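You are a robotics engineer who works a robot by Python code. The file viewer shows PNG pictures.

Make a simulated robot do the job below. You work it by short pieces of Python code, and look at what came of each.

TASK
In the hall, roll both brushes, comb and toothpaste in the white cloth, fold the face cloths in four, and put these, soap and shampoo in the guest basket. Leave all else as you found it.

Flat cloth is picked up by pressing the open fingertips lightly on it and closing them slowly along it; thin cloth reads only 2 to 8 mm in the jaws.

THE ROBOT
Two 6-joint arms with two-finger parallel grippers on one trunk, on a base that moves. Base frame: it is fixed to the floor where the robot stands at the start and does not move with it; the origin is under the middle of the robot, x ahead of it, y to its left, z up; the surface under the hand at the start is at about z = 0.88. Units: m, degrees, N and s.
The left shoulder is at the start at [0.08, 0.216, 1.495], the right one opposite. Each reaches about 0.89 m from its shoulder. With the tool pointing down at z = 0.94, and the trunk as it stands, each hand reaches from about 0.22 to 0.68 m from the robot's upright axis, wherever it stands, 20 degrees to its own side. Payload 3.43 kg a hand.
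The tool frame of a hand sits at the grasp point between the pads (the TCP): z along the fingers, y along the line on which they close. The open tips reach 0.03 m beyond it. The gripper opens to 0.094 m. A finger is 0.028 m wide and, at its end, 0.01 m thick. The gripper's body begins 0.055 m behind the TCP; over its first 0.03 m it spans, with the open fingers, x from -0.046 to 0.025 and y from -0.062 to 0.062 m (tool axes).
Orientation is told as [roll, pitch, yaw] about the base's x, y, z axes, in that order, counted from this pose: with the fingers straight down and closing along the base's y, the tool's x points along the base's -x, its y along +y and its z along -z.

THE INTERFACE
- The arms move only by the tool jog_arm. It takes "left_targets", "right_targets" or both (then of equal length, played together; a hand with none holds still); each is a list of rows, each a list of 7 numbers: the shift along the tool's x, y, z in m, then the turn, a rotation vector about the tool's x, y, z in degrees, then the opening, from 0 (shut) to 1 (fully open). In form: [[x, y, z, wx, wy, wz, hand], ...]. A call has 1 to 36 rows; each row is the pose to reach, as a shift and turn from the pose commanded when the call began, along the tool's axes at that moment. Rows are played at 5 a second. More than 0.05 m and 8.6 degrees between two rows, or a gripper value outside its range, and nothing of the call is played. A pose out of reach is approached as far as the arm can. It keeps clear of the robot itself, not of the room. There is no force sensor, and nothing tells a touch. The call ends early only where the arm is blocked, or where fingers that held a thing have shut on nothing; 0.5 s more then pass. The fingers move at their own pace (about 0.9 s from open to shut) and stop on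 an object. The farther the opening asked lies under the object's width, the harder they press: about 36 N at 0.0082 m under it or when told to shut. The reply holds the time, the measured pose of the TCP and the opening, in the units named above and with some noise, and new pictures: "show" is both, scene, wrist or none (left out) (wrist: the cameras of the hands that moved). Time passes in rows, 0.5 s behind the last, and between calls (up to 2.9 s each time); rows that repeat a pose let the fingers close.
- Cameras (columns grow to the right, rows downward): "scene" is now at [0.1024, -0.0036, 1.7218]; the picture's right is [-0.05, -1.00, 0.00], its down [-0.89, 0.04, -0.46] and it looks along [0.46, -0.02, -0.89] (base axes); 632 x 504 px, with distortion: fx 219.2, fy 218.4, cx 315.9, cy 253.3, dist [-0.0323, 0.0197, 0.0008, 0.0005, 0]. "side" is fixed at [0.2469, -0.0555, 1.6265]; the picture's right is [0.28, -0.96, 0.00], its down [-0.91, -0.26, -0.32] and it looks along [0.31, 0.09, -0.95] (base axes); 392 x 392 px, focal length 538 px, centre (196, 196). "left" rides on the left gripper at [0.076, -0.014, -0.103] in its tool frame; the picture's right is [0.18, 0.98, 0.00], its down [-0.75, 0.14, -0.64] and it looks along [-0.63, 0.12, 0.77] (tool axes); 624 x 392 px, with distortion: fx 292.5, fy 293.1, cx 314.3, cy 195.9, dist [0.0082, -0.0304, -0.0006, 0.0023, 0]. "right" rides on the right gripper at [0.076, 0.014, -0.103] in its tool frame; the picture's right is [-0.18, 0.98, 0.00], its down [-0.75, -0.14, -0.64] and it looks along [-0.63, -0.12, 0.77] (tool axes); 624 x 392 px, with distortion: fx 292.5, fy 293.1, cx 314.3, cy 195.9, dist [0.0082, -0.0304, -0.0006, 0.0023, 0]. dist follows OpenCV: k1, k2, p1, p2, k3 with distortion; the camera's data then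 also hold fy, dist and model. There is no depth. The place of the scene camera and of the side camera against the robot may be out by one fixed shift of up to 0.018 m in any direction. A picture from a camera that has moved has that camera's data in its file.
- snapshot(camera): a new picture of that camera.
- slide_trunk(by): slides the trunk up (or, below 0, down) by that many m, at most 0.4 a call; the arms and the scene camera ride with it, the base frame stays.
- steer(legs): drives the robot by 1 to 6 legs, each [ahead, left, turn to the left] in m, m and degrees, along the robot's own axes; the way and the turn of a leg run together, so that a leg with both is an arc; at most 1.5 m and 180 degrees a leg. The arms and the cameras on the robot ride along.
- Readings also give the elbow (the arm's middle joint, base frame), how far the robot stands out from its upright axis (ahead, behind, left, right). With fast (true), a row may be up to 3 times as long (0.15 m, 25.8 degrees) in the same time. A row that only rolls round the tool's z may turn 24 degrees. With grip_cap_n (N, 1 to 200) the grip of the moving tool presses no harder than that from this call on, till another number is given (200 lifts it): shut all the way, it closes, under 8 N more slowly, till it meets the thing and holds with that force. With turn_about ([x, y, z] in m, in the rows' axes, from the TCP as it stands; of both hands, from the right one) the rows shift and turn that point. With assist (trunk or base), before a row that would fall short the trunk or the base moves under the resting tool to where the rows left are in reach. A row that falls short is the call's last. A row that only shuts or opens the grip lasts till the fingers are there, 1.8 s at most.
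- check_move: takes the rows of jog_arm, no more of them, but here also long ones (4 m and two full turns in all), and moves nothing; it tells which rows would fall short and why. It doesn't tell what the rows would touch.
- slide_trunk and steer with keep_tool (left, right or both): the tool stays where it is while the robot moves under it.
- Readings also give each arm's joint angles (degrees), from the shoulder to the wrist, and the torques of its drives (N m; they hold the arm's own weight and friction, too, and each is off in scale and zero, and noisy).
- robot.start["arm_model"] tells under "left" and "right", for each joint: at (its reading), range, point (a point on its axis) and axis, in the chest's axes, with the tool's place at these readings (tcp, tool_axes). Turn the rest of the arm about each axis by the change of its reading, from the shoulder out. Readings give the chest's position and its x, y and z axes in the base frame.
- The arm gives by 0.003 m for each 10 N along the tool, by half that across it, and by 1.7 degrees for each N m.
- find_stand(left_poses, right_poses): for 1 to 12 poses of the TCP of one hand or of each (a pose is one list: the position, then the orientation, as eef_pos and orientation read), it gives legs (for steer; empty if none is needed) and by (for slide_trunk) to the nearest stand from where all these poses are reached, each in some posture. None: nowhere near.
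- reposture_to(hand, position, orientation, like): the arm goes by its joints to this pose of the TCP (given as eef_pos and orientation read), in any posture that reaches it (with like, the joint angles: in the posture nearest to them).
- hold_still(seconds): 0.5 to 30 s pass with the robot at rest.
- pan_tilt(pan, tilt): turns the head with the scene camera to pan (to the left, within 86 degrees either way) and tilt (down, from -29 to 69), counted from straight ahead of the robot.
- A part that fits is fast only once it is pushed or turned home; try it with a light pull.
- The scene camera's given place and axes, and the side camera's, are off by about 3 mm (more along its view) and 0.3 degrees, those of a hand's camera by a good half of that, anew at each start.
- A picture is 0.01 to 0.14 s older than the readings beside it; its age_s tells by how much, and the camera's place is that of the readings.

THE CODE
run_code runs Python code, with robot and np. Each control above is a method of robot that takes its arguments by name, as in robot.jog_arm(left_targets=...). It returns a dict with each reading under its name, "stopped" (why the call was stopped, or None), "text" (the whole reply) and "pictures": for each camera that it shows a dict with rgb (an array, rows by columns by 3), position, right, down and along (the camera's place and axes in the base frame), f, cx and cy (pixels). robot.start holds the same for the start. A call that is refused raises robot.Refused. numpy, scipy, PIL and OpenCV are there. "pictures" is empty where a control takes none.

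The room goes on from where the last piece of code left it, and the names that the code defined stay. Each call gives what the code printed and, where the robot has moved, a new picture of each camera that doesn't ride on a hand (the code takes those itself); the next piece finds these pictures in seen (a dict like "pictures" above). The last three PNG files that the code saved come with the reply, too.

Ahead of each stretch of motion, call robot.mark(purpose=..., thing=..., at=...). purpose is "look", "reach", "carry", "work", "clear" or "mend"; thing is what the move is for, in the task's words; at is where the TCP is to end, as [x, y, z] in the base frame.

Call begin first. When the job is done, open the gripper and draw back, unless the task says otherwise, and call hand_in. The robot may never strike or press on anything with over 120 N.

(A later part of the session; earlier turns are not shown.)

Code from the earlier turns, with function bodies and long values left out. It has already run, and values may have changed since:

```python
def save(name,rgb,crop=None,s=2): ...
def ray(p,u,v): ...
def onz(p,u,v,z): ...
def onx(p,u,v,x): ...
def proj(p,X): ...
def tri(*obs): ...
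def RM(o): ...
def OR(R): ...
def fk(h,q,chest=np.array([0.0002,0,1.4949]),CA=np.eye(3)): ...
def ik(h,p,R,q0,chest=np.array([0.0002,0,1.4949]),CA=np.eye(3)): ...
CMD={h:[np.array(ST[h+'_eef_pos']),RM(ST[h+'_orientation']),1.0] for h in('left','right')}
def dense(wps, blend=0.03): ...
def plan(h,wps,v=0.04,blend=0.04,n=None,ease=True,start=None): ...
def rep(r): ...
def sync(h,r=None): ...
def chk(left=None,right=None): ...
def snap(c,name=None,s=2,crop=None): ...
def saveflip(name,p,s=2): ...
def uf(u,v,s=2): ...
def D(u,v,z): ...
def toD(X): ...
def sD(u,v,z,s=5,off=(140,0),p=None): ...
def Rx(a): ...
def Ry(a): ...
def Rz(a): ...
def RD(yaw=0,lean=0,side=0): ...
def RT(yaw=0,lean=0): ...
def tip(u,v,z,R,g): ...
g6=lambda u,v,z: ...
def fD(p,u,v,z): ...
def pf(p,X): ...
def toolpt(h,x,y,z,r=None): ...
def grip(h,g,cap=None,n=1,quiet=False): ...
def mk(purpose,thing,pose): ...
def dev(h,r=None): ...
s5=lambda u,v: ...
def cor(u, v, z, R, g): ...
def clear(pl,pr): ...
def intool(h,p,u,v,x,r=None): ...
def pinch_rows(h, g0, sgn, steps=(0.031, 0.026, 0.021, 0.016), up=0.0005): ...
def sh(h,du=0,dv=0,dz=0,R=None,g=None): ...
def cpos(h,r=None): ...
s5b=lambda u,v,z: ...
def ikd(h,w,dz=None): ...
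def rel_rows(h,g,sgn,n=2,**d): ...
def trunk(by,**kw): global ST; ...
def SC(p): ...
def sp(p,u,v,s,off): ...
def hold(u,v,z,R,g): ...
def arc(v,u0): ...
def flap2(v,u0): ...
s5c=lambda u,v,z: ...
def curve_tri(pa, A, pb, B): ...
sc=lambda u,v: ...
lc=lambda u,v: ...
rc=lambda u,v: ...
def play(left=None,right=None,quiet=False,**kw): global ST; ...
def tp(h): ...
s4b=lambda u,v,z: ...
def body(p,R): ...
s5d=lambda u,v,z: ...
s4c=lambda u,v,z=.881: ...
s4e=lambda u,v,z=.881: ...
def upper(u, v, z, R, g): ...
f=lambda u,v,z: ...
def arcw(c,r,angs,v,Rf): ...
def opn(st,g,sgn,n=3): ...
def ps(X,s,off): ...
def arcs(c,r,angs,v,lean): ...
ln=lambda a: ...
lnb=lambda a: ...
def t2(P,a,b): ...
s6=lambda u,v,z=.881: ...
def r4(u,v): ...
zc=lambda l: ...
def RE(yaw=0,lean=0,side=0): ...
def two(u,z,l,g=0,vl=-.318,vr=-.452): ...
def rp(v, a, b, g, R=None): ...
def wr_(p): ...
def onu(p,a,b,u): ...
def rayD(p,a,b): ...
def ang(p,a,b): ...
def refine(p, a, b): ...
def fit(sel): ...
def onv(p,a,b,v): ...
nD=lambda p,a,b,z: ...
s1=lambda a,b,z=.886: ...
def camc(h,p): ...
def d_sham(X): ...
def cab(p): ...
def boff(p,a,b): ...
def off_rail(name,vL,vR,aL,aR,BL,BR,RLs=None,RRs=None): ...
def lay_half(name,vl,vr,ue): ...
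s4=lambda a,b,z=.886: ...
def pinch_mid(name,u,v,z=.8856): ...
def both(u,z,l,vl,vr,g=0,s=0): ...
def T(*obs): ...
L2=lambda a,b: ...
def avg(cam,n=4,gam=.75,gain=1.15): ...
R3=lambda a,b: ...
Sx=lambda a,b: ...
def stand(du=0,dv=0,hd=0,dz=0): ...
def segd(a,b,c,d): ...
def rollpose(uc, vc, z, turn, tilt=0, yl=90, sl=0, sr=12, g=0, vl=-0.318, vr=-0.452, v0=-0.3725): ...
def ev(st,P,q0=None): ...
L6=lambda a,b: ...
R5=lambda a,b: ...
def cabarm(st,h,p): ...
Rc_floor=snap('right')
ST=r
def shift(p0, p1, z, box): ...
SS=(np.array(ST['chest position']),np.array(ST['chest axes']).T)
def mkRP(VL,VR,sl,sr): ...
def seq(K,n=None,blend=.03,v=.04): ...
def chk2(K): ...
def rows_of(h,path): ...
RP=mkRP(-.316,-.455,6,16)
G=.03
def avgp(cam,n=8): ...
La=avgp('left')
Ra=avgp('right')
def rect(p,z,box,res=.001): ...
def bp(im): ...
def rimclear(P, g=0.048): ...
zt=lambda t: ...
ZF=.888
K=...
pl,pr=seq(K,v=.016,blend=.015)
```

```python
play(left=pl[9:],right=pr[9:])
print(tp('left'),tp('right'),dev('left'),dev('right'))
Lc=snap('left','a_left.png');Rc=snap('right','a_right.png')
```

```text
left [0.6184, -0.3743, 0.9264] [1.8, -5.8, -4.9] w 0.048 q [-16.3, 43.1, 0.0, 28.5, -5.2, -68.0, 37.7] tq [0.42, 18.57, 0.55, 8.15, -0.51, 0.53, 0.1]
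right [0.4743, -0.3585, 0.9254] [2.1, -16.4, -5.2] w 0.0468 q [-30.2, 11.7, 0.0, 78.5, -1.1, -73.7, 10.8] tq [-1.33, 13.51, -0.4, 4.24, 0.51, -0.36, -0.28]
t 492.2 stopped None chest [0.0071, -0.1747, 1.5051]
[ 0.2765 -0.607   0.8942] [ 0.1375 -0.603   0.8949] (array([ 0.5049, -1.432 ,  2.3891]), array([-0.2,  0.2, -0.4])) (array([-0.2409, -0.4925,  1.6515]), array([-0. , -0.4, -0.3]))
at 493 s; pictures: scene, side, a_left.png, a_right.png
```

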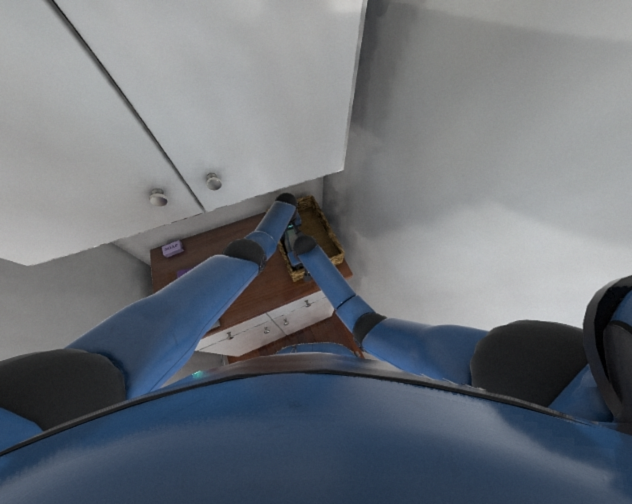

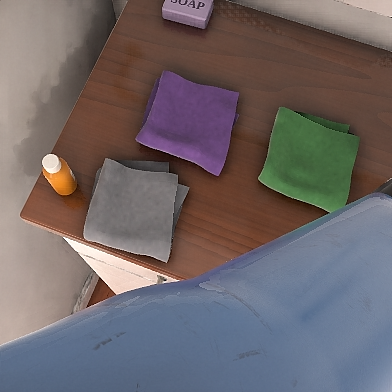

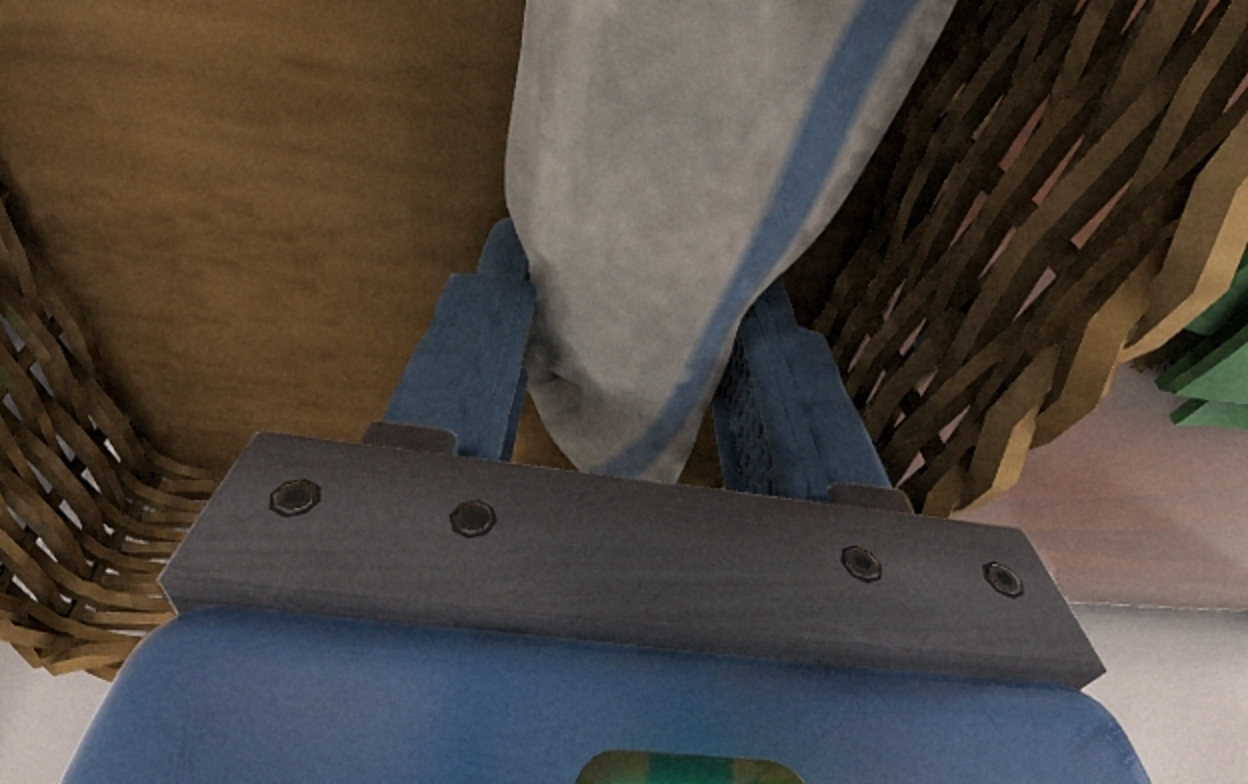

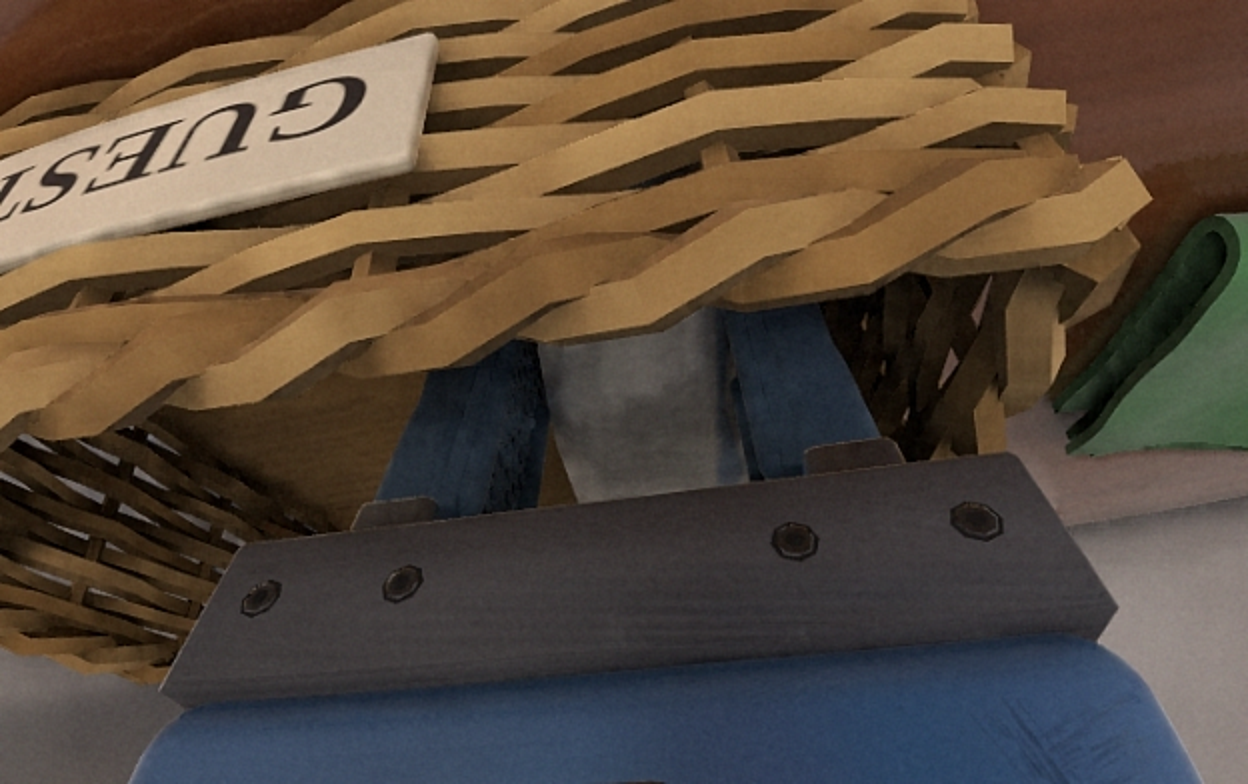

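```python
Kend=lambda g,dz=0,du=0:RP(.22+du,-.606,.8945+dz,90,-2,g=g)
pl=[];pr=[]
for g in(.05,.054,.058,.062,.063,.063,.063):
    a,b=Kend(g);pl.append(a);pr.append(b)
K=[Kend(.063,.03,-.003),Kend(.063,.085,-.014)]
a=plan('left',[k[0] for k in K],n=6,start=pl[-1]);b=plan('right',[k[1] for k in K],n=6,start=pr[-1])
pl+=a;pr+=b;chk(pl,pr)
mk('clear','white cloth roll',K[-1][0])
play(left=pl,right=pr)
Lc,m=avg('left',3);save('a_left.png',m);Rc,m=avg('right',3);save('a_right.png',m)
```

```text
13 rows; every row is in reach
left [0.6037, -0.3732, 1.0095] [2.2, -6.0, -4.6] w 0.062 q [-17.4, 33.9, 0.0, 60.6, -5.4, -91.1, 37.0] tq [-1.08, 19.16, 0.54, 9.11, -0.23, 0.16, 0.05]
right [0.4598, -0.3578, 1.0097] [2.1, -16.0, -5.0] w 0.0616 q [-30.4, 9.8, 0.0, 96.3, -1.0, -90.0, 10.6] tq [-0.27, 15.89, -0.37, 5.27, -0.1, 0.03, -0.1]
t 497.6 stopped None chest [0.0079, -0.1744, 1.505]
at 498 s; pictures: scene, side, a_left.png, a_right.png
```

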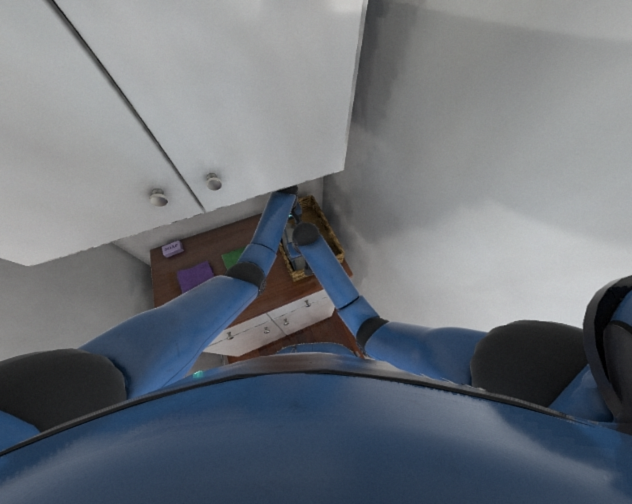

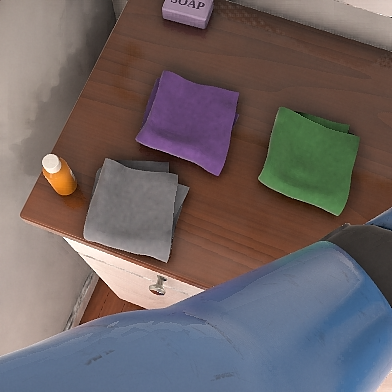

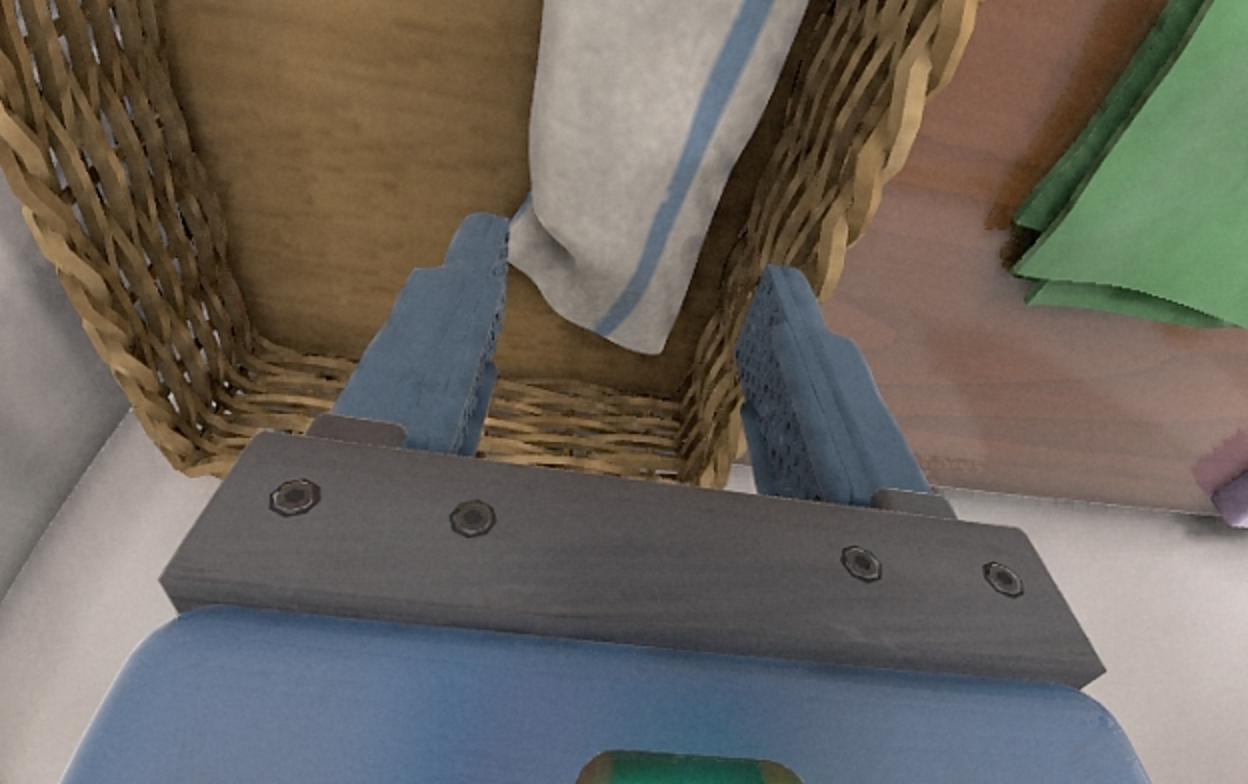

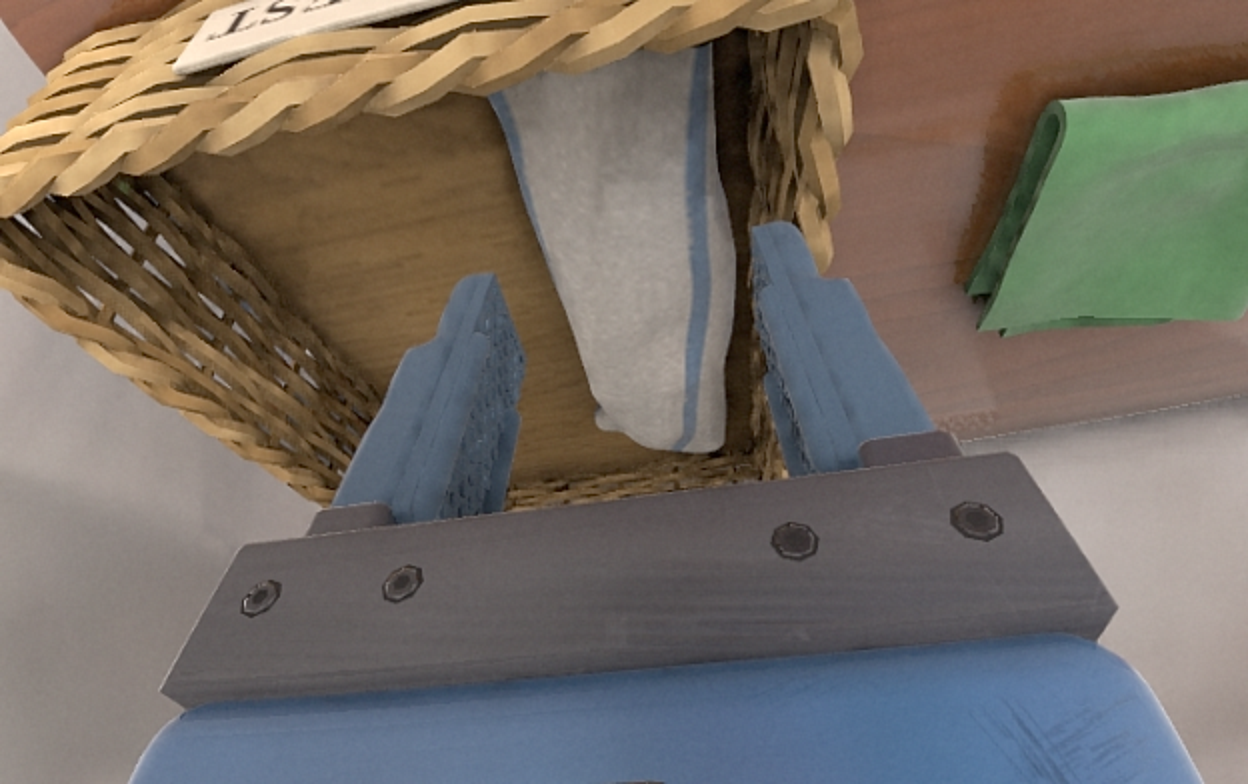

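```python
print('roll right',[nD(Lc,a,b,.897)[:2] for a,b in[(543,5),(530,130),(530,200),(508,255)]],[nD(Rc,a,b,.897)[:2] for a,b in[(492,98),(520,190),(560,295),(595,400)]])
print('roll left',[nD(Lc,a,b,.903)[:2] for a,b in[(808,5),(735,170),(690,280),(660,352)]],[nD(Rc,a,b,.903)[:2] for a,b in[(712,50),(718,160),(735,270),(724,445)]])
print('right wall foot',[nD(Lc,a,b,.888)[:2] for a,b in[(160,5),(215,200),(252,335)]],[nD(Rc,a,b,.888)[:2] for a,b in[(165,178),(280,285),(375,390)]])
print('far wall foot',[nD(Lc,a,b,.888)[:2] for a,b in[(340,357),(560,383),(680,397)]])
print('green nose',[nD(Rc,a,b,.897) for a,b in[(1058,100),(1150,95),(1245,82)]])
S3=snap('side');save('a_side.png',S3['rgb'],(60,40,392,290),3.6)
```

```text
roll right [array([ 0.2228, -0.6411]), array([ 0.2607, -0.6425]), array([ 0.2868, -0.6409]), array([ 0.3124, -0.6482])] [array([ 0.1087, -0.64  ]), array([ 0.1443, -0.6427]), array([ 0.202 , -0.6434]), array([ 0.2901, -0.6475])]
roll left [array([ 0.2076, -0.5644]), array([ 0.2596, -0.57  ]), array([ 0.3077, -0.5737]), array([ 0.3486, -0.5771])] [array([ 0.1066, -0.5686]), array([ 0.1452, -0.5688]), array([ 0.2013, -0.5644]), array([ 0.3584, -0.5765])]
right wall foot [array([ 0.2434, -0.7622]), array([ 0.3124, -0.7636]), array([ 0.3835, -0.7677])] [array([ 0.1131, -0.7697]), array([ 0.1718, -0.7643]), array([ 0.2561, -0.7667])]
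far wall foot [array([ 0.3913, -0.7287]), array([ 0.3916, -0.6199]), array([ 0.3917, -0.5556])]
green nose [array([ 0.1534, -0.4456,  0.897 ]), array([ 0.1582, -0.41  ,  0.897 ]), array([ 0.1585, -0.3715,  0.897 ])]
at 498 s; pictures: a_side.png
```

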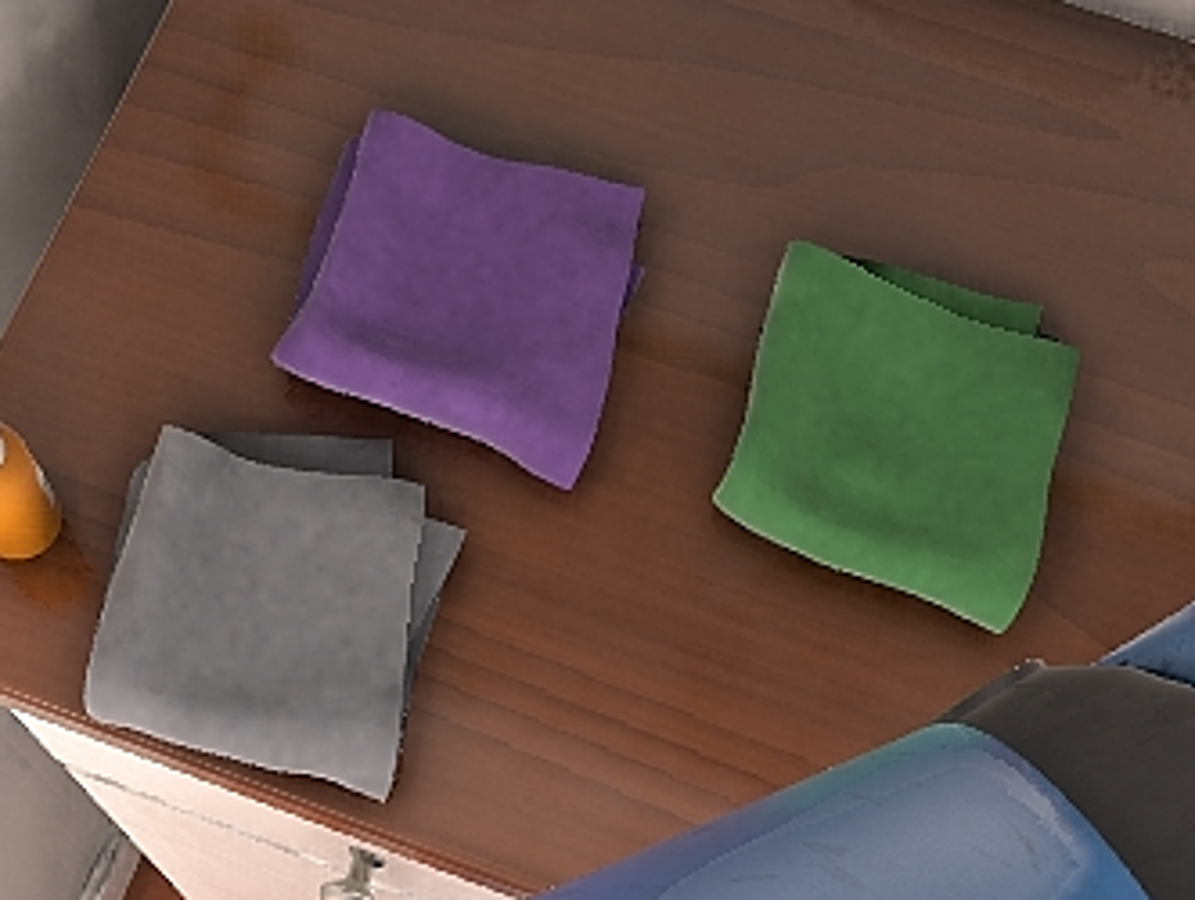

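```python
Sp=lambda a,b,z:toD(onz(*sp(S3,a,b,3.6,(60,40)),z)).round(3)
print('green',Sp(714,497,.897),Sp(860,575,.897),Sp(1002,632,.897))
print('purple',Sp(272,360,.897),Sp(420,415,.897),Sp(570,490,.897),Sp(373,112,.892),Sp(644,188,.892))
print('grey',Sp(87,712,.897),Sp(235,762,.897),Sp(385,800,.897),Sp(163,426,.892),Sp(424,486,.892),Sp(465,529,.886),Sp(392,440,.888))
RG=RE(90,12)
wl=[tip(.255,-.585,.992,RE(3,8,-2),.058),tip(.225,-.49,.992,RE(35,12,-3),.05),tip(.185,-.40,.965,RE(72,12,0),.044),tip(.170,-.375,.925,RG,.041)]
wr=[tip(.11,-.625,1.0,RE(0,18,3),.062),tip(.02,-.68,1.025,RE(0,24,3),.062),tip(-.09,-.73,1.03,RE(0,28,0),.062)]
pl=plan('left',wl,v=.04,blend=.05);pr=plan('right',wr,n=11,blend=.04)
print(len(pl),len(pr),clear(pl,pr),min(cabarm(SS,'left',p) for p in pl));chk(pl,pr)
pr2=pr+[pr[-1]]*(len(pl)-len(pr));print([ev(SS,(a,b))[1] for a,b in zip(pl,pr2)],ev(SS,(pl[-1],pr[-1])))
```

```text
green [ 0.169 -0.314  0.897] [ 0.158 -0.378  0.897] [ 0.155 -0.438  0.897]
purple [ 0.163 -0.124  0.897] [ 0.161 -0.19   0.897] [ 0.152 -0.258  0.897] [ 0.29  -0.118  0.892] [ 0.295 -0.241  0.892]
grey [-0.    -0.114  0.897] [ 0.001 -0.175  0.897] [ 0.008 -0.235  0.897] [ 0.122 -0.092  0.892] [ 0.135 -0.202  0.892] [ 0.125 -0.223  0.886] [ 0.15  -0.182  0.888]
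15 11 [0.042 0.066 0.086 0.113 0.143 0.175 0.206 0.237 0.27  0.3   0.317 0.325 0.334 0.343 0.346] 0.071
15 rows; every row is in reach
[0.125, 0.162, 0.194, 0.228, 0.26, 0.291, 0.317, 0.343, 0.368, 0.39, 0.402, 0.407, 0.41, 0.413, 0.414] ([(np.True_, 27, 102, -87, 106), (np.True_, 8, 139, -80, -16)], 0.414)
at 498 s; pictures: scene, side
```

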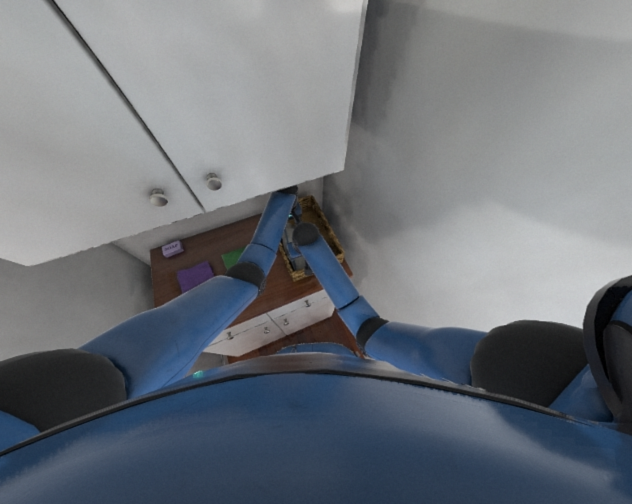

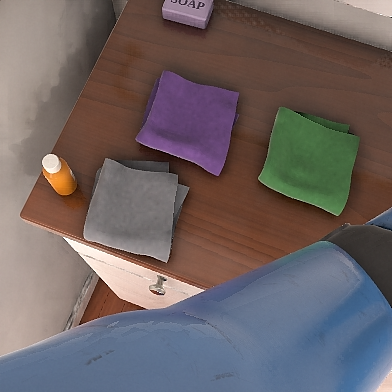

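```python
mk('reach','green face cloth',tip(.173,-.375,.888,RG,0))
play(left=pl,right=pr)
Lc,m=avg('left',3);save('a_left.png',m);Rc,m=avg('right',3);save('a_right.png',m);SCN,m=avg('scene',4);save('a_scene.png',m,(240,180,370,300),8)
```

```text
left [0.5262, -0.1325, 0.9545] [-12.2, 0.0, 85.6] w 0.0417 q [3.8, -3.4, 0.0, 102.6, -3.4, -87.5, 106.0] tq [-0.55, 7.61, 0.5, 9.17, -0.22, 0.43, 0.01]
right [0.2319, -0.4657, 1.0569] [0.0, -27.9, -4.1] w 0.0616 q [-3.6, -31.8, 0.0, 139.4, 7.8, -80.7, -16.1] tq [0.04, -0.35, -0.28, 5.3, 0.04, 0.22, -0.14]
t 501.1 stopped None chest [0.008, -0.1744, 1.505]
at 501 s; pictures: scene, side, a_left.png, a_right.png, a_scene.png
```

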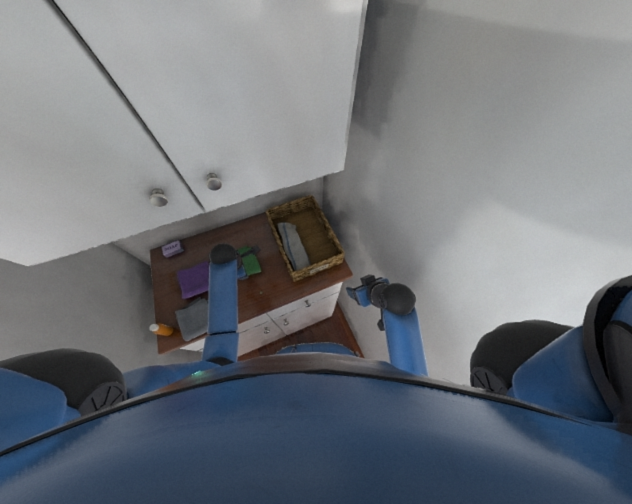

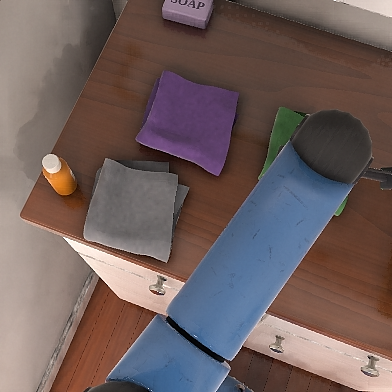

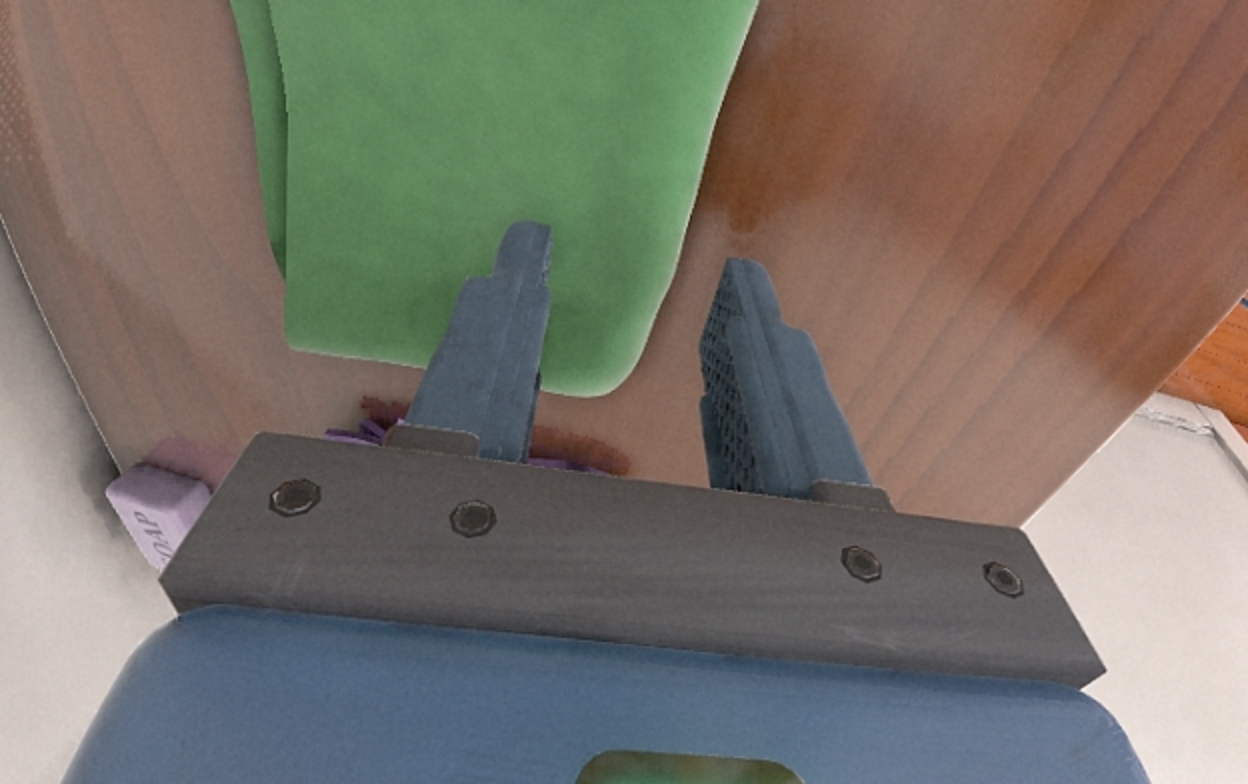

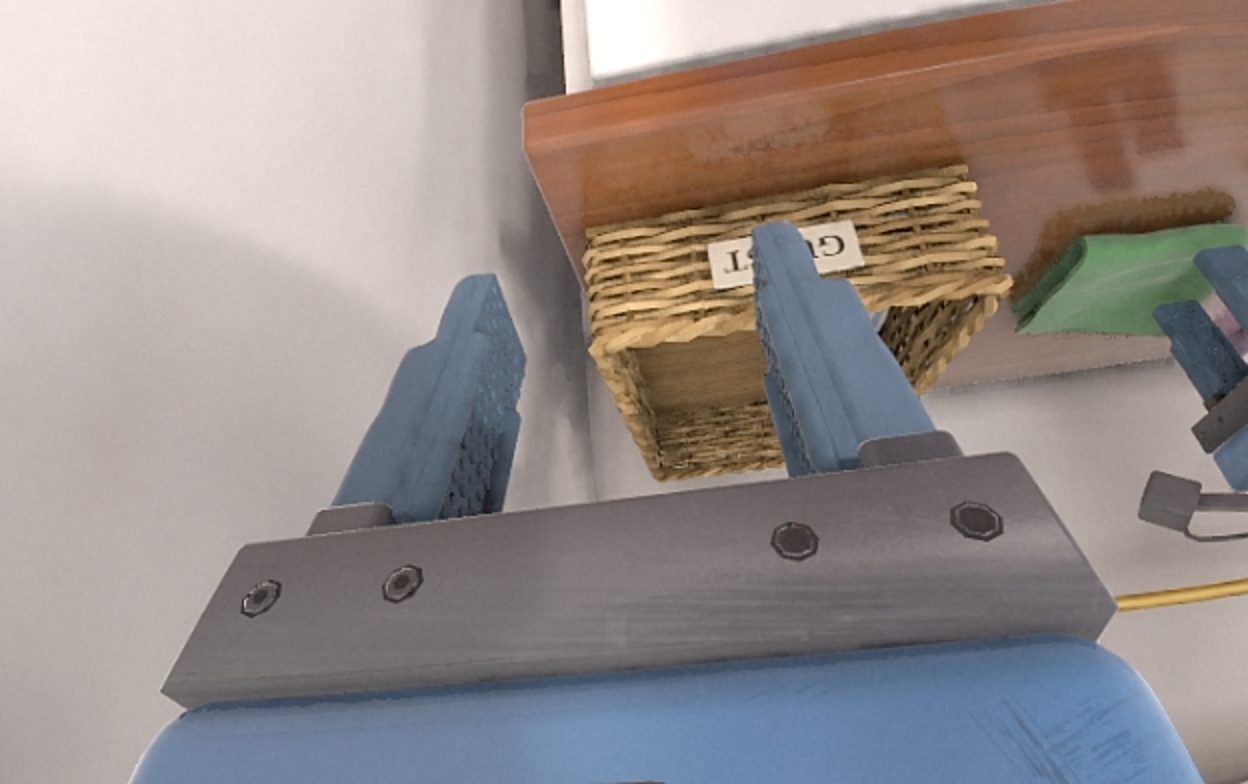

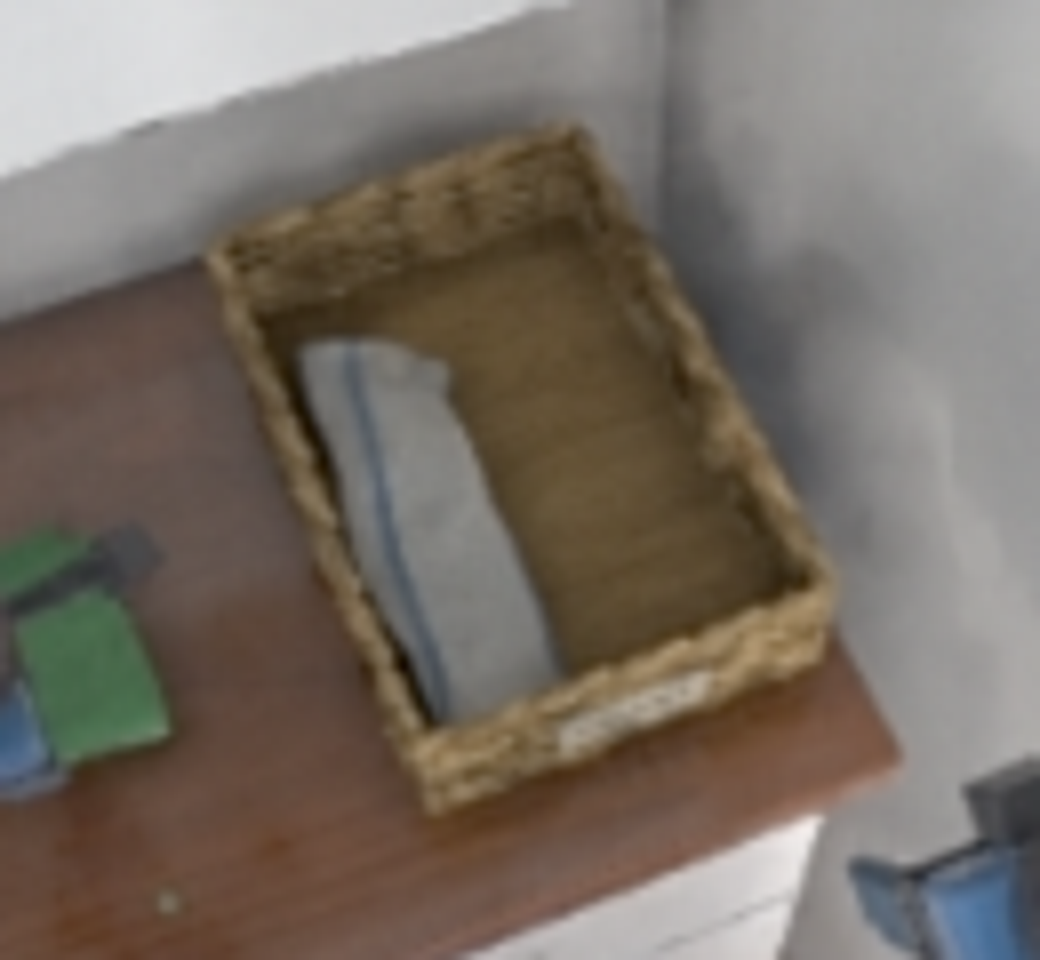

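```python
for z in(.89,.897): print(z,[nD(Lc,a,b,z)[:2] for a,b in[(759,3),(722,110),(697,200),(672,290),(635,370)]])
print('far edge',[nD(Lc,a,b,.893)[:2] for a,b in[(270,3),(287,150),(287,345)]],'left edge',[nD(Lc,a,b,.895)[:2] for a,b in[(400,366),(590,397)]])
```

```text
0.89 [array([ 0.1587, -0.4394]), array([ 0.1606, -0.4151]), array([ 0.1609, -0.3906]), array([ 0.1612, -0.3607]), array([ 0.1667, -0.3261])]
0.897 [array([ 0.1586, -0.4399]), array([ 0.1604, -0.4166]), array([ 0.1607, -0.3932]), array([ 0.161 , -0.3645]), array([ 0.1663, -0.3313])]
far edge [array([ 0.2872, -0.4148]), array([ 0.2892, -0.3743]), array([ 0.3052, -0.2932])] left edge [array([ 0.2551, -0.3011]), array([ 0.1802, -0.3124])]
at 501 s; pictures: none, as the robot has not moved
```

```python
def pinch_edge(u,v,R,z=.8882,n=4):
    rows=plan('left',[tip(u,v,z,R,.041)],n=n)
    for g,dz in((.035,.0004),(.029,.001),(.023,.0015),(0,.002),(0,.002)): rows.append(tip(u,v,z+dz,R,g))
    play(left=rows,quiet=True,grip_cap_n=25);print(dev('left'),ST['left_width'])
pinch_edge(.1755,-.376,RG)
Lc,m=avg('left',3);save('a_left.png',m);Rc,m=avg('right',4);save('a_right.png',m,(480,70,624,220),6)
```

```text
(array([-0.9789, -0.2414,  1.3556]), array([-0.1, -0.2,  0.1])) 0.0101
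at 505 s; pictures: scene, side, a_left.png, a_right.png
```

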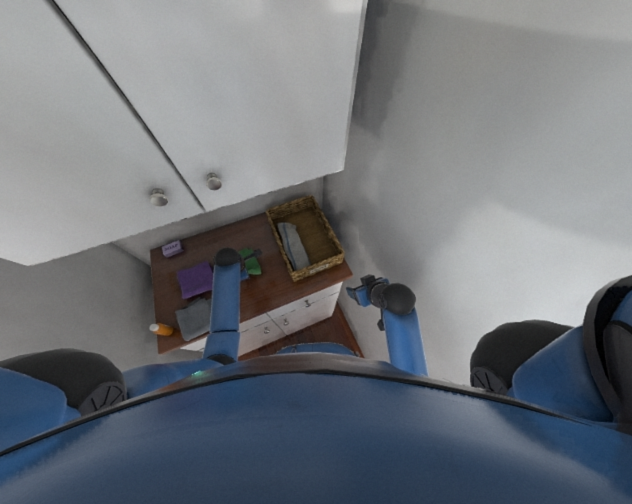

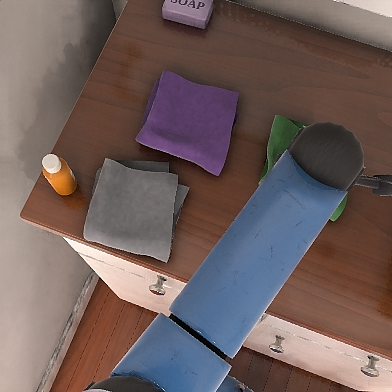

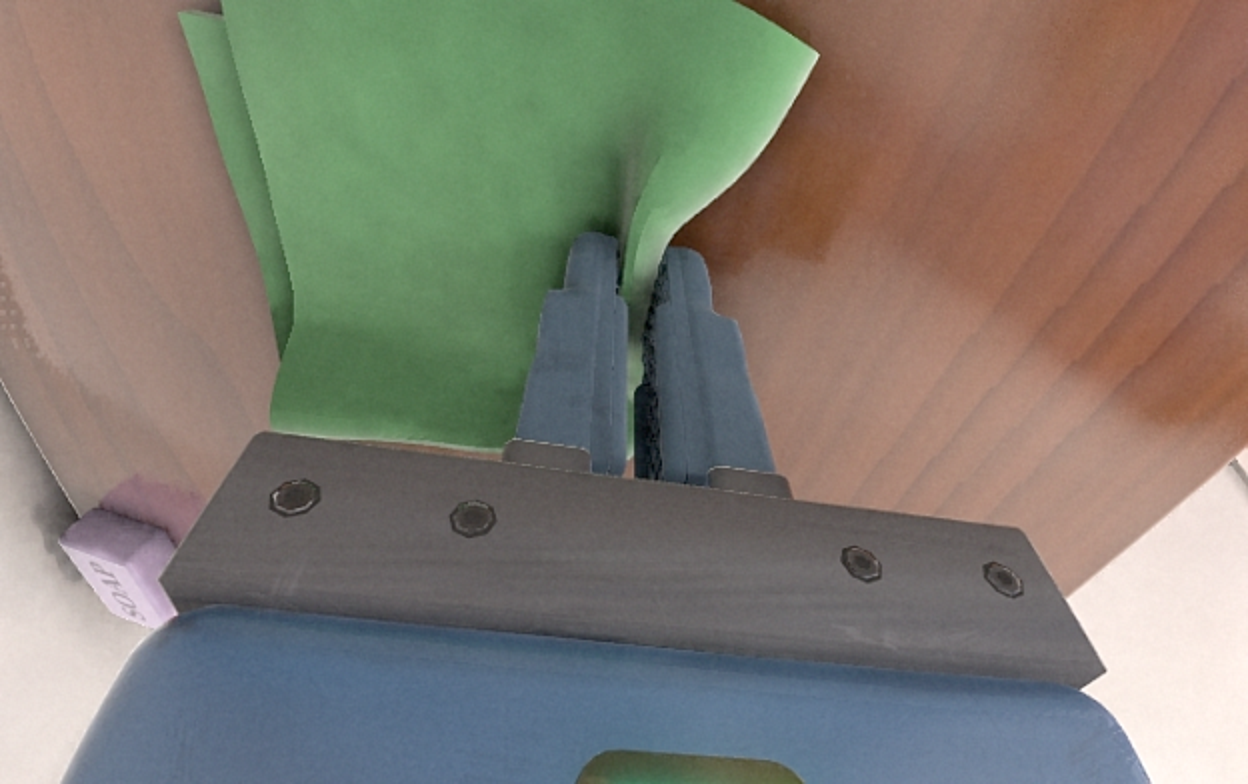

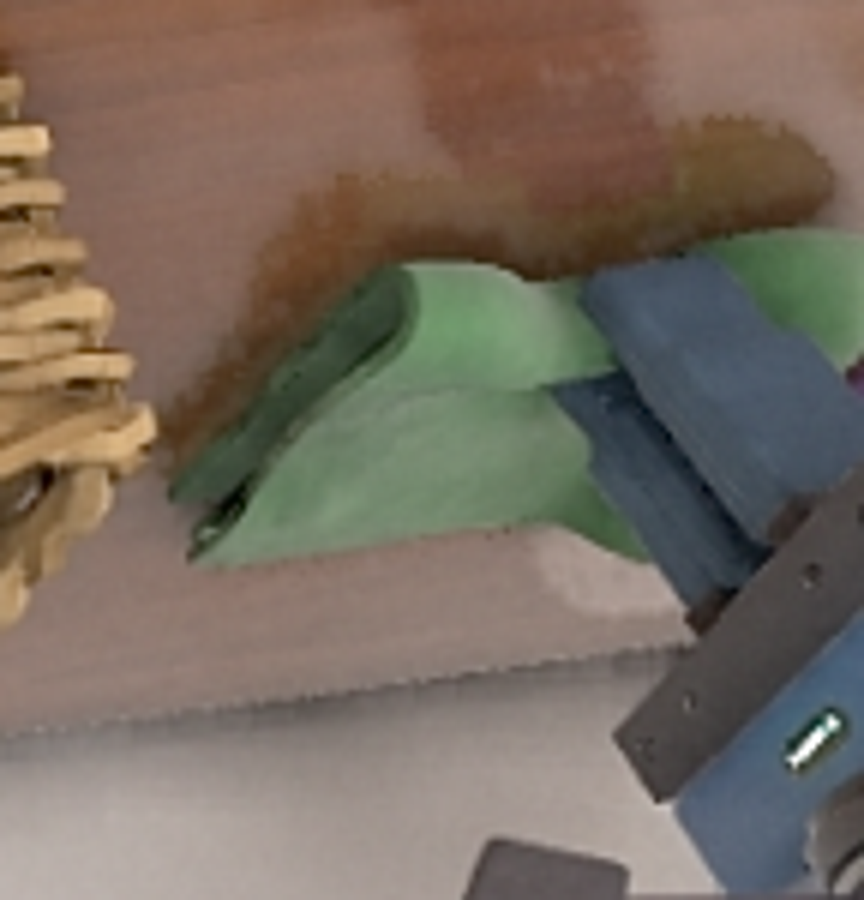

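```python
w=[tip(.182,-.376,.925,RE(90,16),0),tip(.21,-.376,.975,RE(90,24),0),tip(.235,-.385,1.03,RE(90,33),0)]
rows=plan('left',w,v=.025,blend=.03);print(len(rows),min(cabarm(SS,'left',p) for p in rows))
mk('carry','green face cloth',tip(.185,-.697,.911,RE(90,32),0))
play(left=rows)
Lc,m=avg('left',3);save('a_left.png',m);Rc,m=avg('right',4);save('a_right.png',m,(440,90,624,290),5)
```

```text
7 0.092
left [0.5802, -0.1462, 1.0554] [-32.7, -0.1, 85.5] w 0.0086 q [1.5, -3.0, 0.0, 115.4, -10.0, -81.2, 107.2] tq [-0.18, 7.58, 0.64, 10.09, -0.34, 0.96, 0.02]
right [0.2319, -0.4658, 1.0569] [0.0, -27.9, -4.1] w 0.0616 q [-3.6, -31.8, 0.0, 139.4, 7.8, -80.7, -16.1] tq [0.04, -0.99, -0.32, 5.28, 0.04, 0.22, -0.15]
t 506.7 stopped None chest [0.008, -0.1745, 1.505]
at 508 s; pictures: scene, side, a_left.png, a_right.png
```

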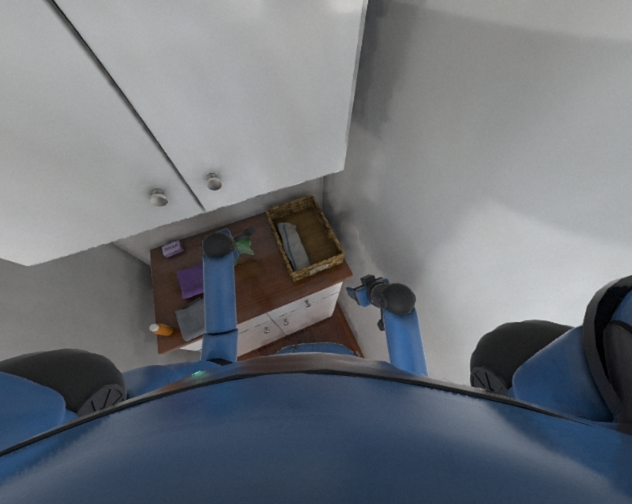

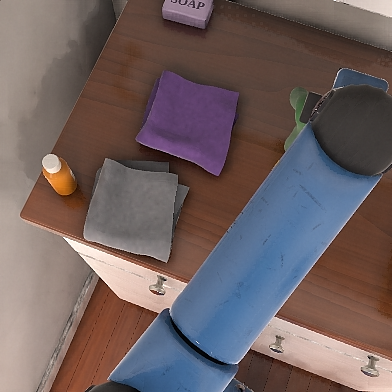

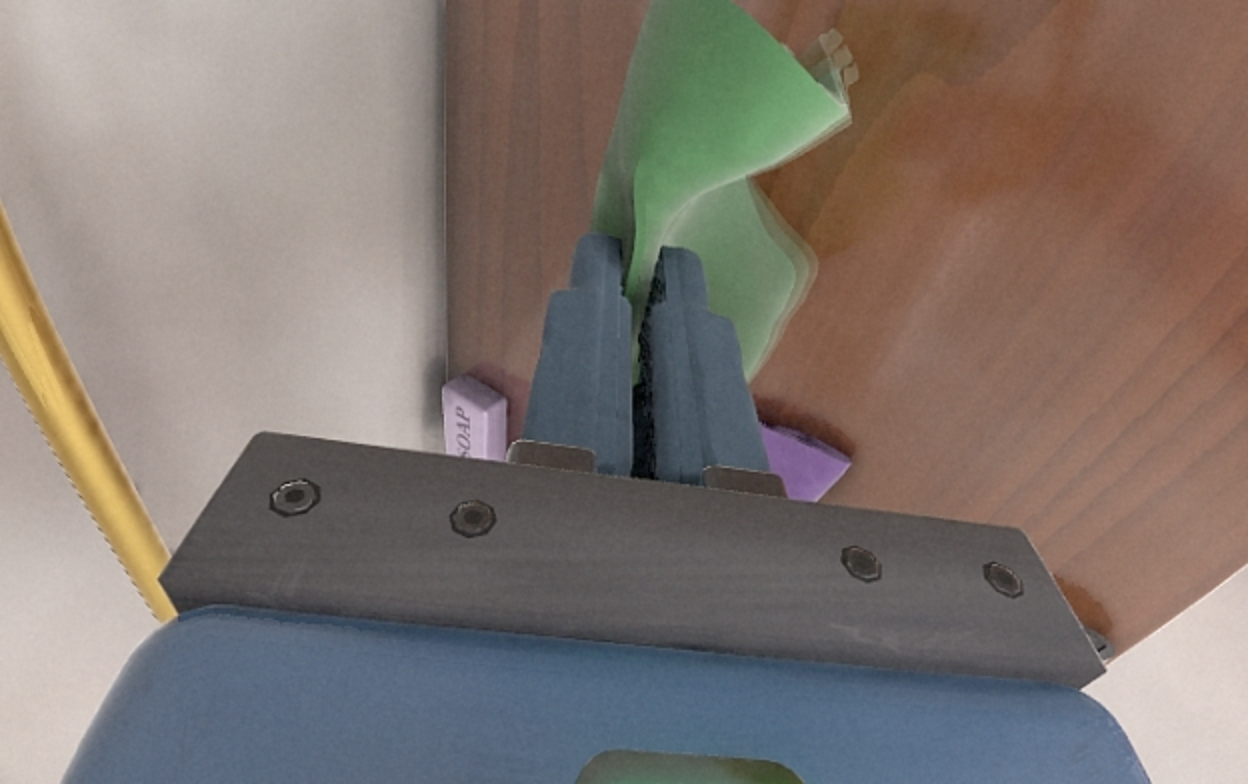

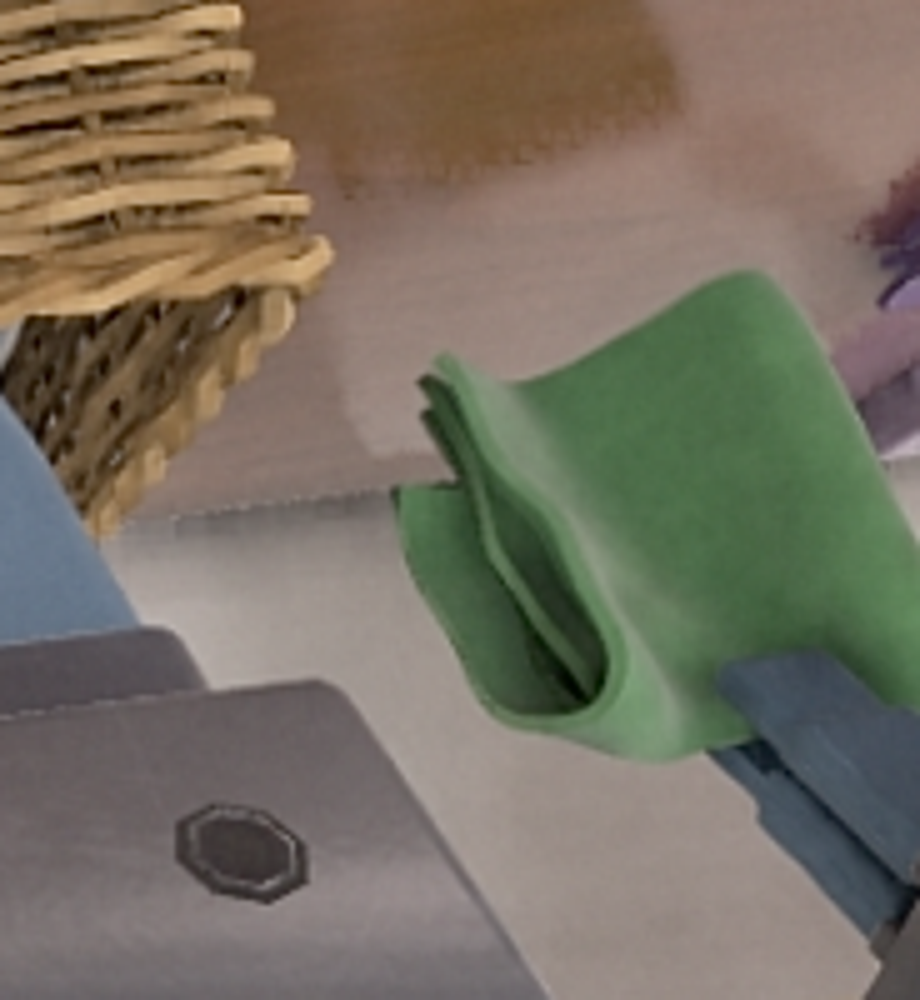

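```python
def railc(p):
    X=np.array([toD(p[0]+p[1]@np.array([x,y,z])) for x in(-.046,.025) for y,z in((.02,.03),(.025,-.03),(.054,-.055),(.054,-.085),(.054,-.11),(.045,-.16),(-.054,-.055),(-.054,-.11))]+[camc('left',p)])
    return round(float(np.hypot(X[:,0]-.357,X[:,2]-1.123).min()-.007),3)
w=[tip(.238,-.42,1.08,RE(90,38),0),tip(.24,-.52,1.092,RE(90,40),0),tip(.245,-.66,1.092,RE(90,40),0),tip(.265,-.692,1.08,RE(90,40),0),tip(.305,-.694,1.045,RE(90,41),0)]
rows=plan('left',w,v=.028,blend=.05);print(len(rows),min(cabarm(SS,'left',p) for p in rows),min(railc(p) for p in rows),ev(SS,(rows[-1],CMD['right'])));chk(rows,None)
play(left=rows)
Lc=snap('left','a_left.png');Rc,m=avg('right',2);save('a_right.png',m,(240,110,480,270),5);SCN,m=avg('scene',2);save('a_scene.png',m,(240,170,370,290),8)
```

```text
16 0.064 0.063 ([(np.True_, 29, 65, -71, 142), (np.True_, 8, 139, -80, -16)], 0.263)
16 rows; every row is in reach
left [0.6232, -0.4591, 1.0675] [-41.1, -0.1, 85.7] w 0.0086 q [-29.5, 31.7, 0.0, 65.9, -32.0, -71.3, 142.9] tq [-0.87, 18.7, 0.67, 10.02, -1.04, 0.79, 0.07]
right [0.2318, -0.4658, 1.0569] [0.0, -27.9, -4.1] w 0.0616 q [-3.6, -31.8, 0.0, 139.4, 7.8, -80.7, -16.1] tq [0.12, -0.55, -0.37, 5.27, 0.04, 0.22, -0.15]
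t 512.5 stopped None chest [0.0078, -0.1745, 1.505]
at 513 s; pictures: scene, side, a_left.png, a_right.png, a_scene.png
```

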